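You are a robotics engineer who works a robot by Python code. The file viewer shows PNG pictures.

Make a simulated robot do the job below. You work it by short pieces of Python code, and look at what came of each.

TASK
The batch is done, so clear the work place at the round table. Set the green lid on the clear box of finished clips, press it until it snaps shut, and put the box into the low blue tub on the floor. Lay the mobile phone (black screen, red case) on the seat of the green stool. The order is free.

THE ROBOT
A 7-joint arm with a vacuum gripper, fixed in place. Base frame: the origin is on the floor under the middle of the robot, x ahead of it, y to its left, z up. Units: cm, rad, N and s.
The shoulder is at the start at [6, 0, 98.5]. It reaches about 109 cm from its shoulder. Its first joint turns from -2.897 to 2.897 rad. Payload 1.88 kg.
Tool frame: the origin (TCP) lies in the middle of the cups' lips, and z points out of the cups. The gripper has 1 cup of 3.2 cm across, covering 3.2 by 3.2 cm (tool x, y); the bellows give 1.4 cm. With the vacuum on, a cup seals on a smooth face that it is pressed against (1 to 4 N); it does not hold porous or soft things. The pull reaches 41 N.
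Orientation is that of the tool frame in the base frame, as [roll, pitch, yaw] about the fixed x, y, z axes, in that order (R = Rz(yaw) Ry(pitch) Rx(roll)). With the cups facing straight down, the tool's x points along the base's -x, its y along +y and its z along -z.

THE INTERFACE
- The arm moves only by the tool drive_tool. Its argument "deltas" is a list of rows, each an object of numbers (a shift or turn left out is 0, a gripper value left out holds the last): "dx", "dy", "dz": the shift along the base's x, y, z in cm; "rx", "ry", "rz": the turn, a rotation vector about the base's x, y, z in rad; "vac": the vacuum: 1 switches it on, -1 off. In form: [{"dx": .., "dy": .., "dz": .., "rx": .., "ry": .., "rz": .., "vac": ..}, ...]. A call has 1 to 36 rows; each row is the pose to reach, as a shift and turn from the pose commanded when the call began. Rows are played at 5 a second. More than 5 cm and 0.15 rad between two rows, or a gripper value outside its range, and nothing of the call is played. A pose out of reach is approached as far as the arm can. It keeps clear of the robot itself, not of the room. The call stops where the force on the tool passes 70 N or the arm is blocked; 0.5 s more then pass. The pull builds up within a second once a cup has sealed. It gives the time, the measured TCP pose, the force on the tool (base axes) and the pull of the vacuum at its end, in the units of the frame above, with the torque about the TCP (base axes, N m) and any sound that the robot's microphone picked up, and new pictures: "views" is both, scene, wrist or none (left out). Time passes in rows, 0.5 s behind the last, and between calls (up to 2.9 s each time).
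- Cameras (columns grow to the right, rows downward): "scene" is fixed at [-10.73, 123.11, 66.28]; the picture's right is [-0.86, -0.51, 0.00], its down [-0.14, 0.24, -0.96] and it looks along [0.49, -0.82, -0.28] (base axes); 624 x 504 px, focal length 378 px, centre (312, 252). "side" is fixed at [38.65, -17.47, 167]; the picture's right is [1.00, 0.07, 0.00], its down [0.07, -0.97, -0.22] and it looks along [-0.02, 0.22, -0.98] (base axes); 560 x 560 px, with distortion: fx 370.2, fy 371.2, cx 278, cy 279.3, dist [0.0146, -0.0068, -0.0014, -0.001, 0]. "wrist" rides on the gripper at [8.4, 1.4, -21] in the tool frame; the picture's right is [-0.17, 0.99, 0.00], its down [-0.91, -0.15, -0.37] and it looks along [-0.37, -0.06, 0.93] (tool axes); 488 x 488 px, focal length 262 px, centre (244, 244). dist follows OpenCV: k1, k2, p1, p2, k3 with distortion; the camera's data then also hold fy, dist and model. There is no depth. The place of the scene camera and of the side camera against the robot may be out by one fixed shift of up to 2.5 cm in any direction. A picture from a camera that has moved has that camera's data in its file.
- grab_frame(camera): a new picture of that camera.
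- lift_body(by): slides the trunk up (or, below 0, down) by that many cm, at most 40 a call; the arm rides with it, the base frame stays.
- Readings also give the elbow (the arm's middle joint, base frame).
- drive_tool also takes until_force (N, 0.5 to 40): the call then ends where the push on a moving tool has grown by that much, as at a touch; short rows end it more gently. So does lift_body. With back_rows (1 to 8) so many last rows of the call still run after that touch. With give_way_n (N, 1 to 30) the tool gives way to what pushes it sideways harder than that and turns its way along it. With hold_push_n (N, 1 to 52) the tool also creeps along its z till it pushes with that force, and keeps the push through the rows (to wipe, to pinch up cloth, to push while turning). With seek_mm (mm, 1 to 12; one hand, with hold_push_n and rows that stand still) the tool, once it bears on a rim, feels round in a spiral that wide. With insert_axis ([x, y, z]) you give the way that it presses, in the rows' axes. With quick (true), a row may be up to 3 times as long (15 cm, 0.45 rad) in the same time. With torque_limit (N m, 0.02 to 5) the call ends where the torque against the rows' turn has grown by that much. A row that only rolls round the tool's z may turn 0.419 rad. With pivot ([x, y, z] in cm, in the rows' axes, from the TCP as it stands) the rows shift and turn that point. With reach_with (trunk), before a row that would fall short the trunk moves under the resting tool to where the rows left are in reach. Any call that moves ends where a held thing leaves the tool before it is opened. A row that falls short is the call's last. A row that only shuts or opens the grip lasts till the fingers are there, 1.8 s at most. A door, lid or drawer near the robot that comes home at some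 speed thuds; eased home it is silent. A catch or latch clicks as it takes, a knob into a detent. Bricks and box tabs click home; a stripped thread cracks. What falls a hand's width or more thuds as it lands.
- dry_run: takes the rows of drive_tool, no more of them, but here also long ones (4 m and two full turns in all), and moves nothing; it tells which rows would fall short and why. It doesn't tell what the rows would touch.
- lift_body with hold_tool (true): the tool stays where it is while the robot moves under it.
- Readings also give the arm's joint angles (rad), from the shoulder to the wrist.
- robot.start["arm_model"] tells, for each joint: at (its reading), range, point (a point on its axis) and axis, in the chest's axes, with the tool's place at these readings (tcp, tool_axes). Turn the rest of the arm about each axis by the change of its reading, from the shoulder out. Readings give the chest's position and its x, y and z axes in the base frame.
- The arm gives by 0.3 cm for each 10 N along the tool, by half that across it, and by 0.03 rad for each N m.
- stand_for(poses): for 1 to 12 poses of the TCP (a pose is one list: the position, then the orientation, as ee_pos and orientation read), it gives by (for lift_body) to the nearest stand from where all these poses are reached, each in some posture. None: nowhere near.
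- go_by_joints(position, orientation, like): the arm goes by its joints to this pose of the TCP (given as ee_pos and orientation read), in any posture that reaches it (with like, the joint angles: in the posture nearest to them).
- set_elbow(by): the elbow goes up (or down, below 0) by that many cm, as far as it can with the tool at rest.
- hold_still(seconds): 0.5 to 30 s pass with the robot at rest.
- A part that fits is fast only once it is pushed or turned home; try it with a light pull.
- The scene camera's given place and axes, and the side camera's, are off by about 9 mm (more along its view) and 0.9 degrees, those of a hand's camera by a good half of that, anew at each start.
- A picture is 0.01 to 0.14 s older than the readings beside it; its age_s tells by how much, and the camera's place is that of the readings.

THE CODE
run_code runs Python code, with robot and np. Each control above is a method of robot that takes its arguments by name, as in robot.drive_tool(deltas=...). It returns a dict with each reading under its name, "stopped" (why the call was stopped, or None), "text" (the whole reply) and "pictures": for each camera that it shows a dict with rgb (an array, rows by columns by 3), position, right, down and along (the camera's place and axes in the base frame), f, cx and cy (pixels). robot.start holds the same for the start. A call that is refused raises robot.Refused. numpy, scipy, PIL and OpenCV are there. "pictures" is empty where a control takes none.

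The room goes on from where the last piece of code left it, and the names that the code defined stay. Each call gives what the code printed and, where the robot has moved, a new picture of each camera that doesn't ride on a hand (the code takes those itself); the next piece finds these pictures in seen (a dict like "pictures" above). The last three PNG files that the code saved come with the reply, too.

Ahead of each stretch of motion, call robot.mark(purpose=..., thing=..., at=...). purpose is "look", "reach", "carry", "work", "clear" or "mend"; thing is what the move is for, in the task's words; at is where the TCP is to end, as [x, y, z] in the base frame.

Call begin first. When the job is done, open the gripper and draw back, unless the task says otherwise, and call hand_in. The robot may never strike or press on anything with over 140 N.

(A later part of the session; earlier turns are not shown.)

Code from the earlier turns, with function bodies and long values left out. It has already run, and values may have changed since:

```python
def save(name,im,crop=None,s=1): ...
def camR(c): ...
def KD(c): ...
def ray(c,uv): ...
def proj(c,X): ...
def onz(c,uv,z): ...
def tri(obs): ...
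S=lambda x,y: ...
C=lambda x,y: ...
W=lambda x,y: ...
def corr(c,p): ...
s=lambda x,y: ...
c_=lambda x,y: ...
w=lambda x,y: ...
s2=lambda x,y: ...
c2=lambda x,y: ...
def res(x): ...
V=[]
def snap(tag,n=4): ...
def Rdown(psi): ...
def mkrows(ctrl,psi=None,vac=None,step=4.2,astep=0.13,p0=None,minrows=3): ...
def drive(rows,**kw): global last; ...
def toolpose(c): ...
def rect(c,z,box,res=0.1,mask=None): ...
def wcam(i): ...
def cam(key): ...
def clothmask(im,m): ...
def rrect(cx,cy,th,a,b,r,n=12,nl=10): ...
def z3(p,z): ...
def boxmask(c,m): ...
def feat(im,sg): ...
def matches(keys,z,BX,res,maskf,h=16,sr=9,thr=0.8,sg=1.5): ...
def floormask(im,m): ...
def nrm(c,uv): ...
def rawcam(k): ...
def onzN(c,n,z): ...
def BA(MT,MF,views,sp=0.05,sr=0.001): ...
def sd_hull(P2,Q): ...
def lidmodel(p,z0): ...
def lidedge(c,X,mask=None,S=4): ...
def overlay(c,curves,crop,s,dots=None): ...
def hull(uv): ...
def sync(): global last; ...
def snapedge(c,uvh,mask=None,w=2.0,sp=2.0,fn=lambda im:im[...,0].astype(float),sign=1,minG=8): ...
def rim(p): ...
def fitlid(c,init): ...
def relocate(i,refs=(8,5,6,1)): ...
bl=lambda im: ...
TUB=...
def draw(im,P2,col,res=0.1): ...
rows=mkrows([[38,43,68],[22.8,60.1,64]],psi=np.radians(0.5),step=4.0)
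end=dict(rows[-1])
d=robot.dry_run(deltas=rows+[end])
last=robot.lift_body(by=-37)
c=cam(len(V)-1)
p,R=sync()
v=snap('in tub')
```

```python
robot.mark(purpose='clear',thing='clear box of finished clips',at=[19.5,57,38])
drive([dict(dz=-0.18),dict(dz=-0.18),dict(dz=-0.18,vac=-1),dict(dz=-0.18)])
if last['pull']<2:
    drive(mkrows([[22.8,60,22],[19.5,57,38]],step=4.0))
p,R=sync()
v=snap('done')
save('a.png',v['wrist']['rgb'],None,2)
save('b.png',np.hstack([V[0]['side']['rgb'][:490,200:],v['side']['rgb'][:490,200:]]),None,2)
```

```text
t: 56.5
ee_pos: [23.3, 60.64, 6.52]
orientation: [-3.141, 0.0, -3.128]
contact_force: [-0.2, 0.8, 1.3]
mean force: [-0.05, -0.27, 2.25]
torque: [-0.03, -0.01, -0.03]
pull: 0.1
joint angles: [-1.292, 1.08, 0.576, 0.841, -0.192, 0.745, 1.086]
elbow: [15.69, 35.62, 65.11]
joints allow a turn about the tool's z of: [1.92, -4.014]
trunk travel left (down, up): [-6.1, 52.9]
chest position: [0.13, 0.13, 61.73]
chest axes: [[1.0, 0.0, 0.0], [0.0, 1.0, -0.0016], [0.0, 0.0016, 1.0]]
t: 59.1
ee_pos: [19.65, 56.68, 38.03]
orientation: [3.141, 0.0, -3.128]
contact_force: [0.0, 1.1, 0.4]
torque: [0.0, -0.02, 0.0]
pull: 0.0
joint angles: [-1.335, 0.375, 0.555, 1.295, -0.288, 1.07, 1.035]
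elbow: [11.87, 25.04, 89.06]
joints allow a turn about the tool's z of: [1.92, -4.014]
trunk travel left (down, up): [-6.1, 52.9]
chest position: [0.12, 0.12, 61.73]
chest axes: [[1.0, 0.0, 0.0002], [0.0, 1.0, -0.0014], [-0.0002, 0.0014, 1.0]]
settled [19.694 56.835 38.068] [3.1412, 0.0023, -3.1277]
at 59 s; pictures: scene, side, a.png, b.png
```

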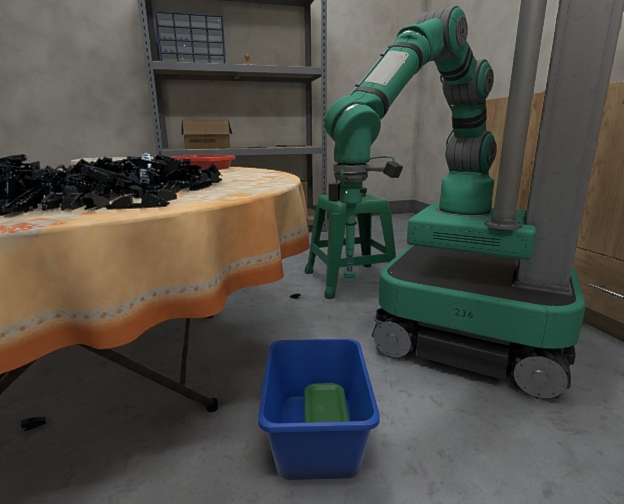

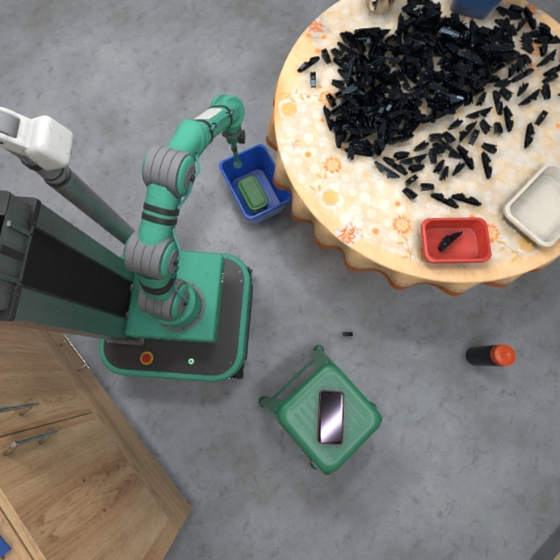

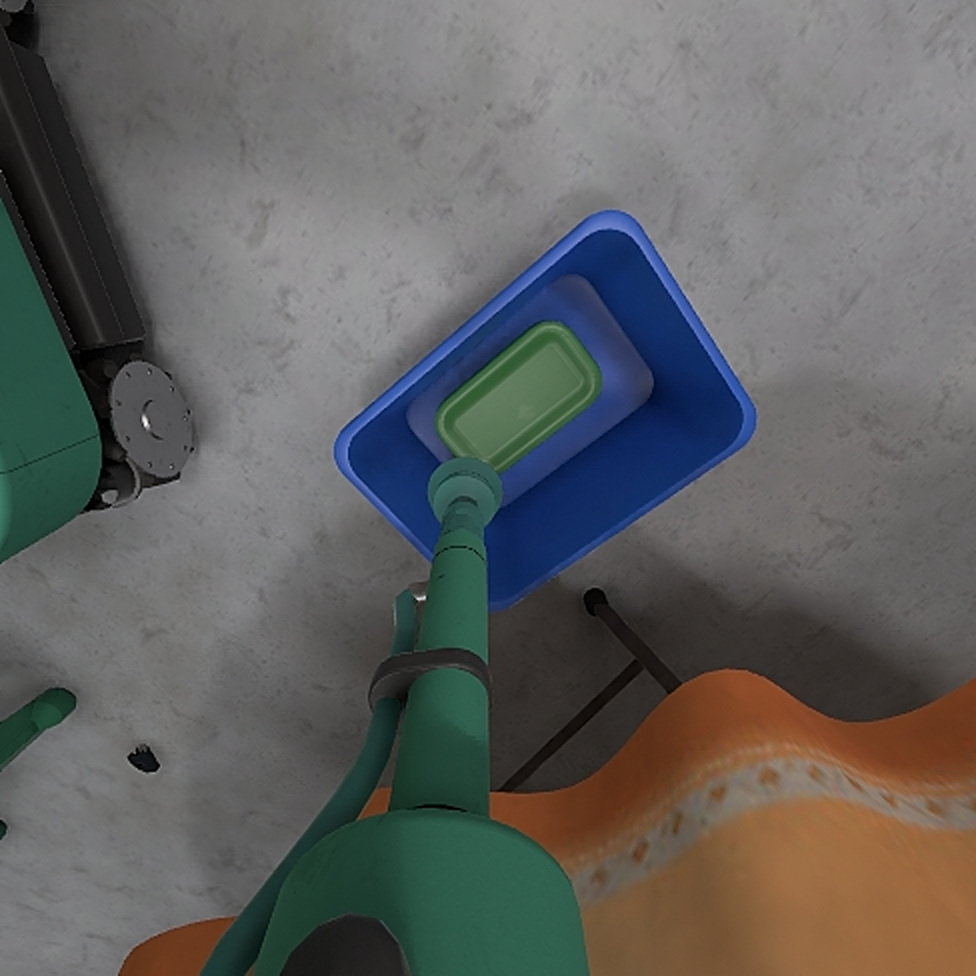

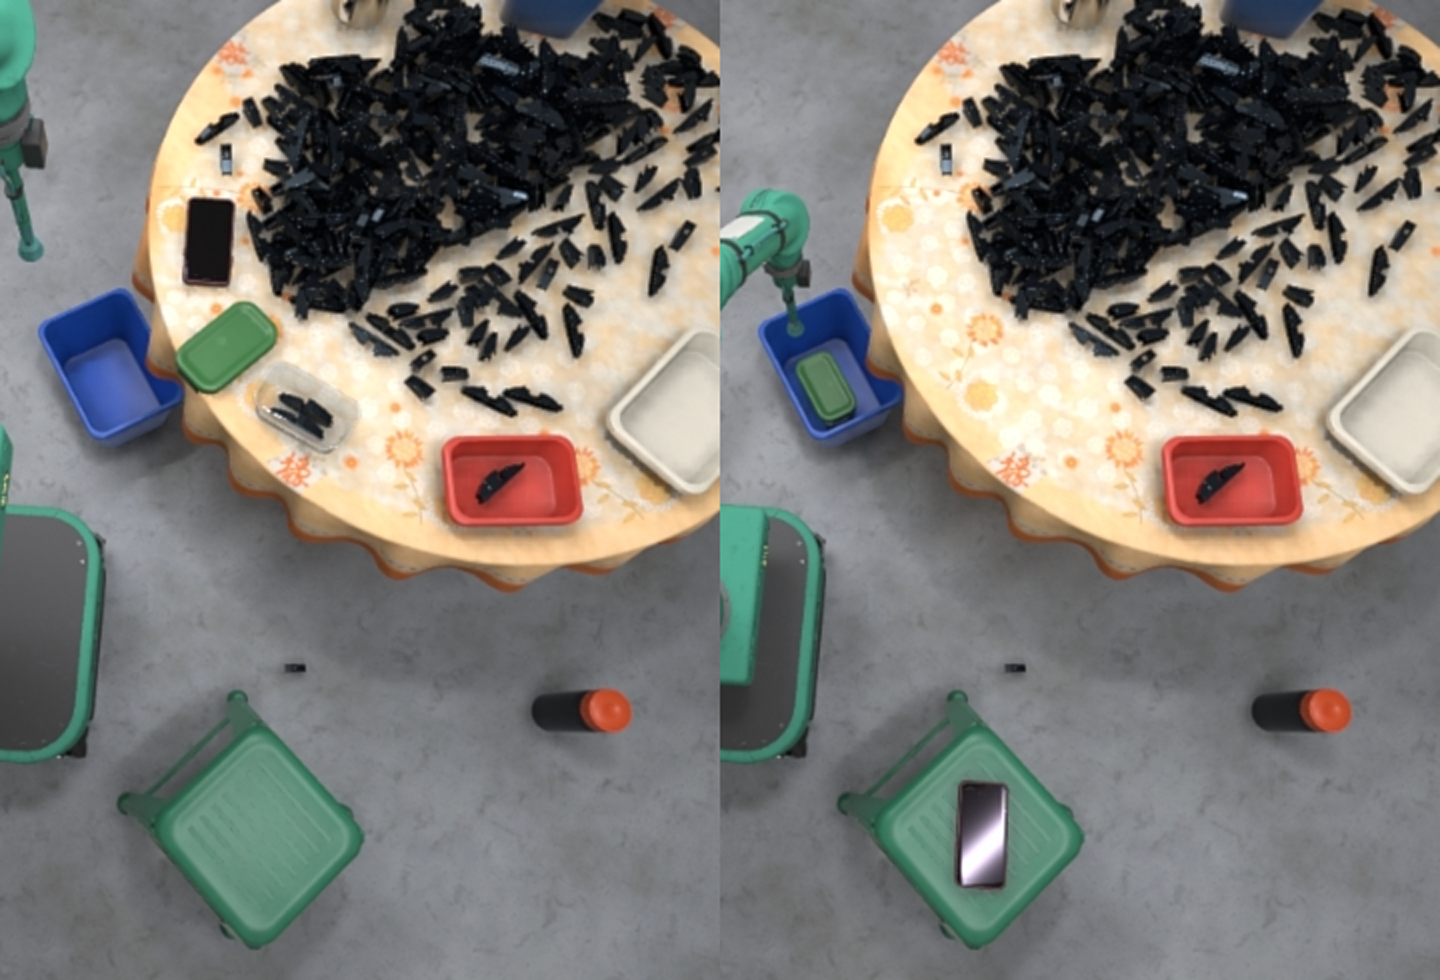

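Request:
hand_in()

```text
Handed in.
```

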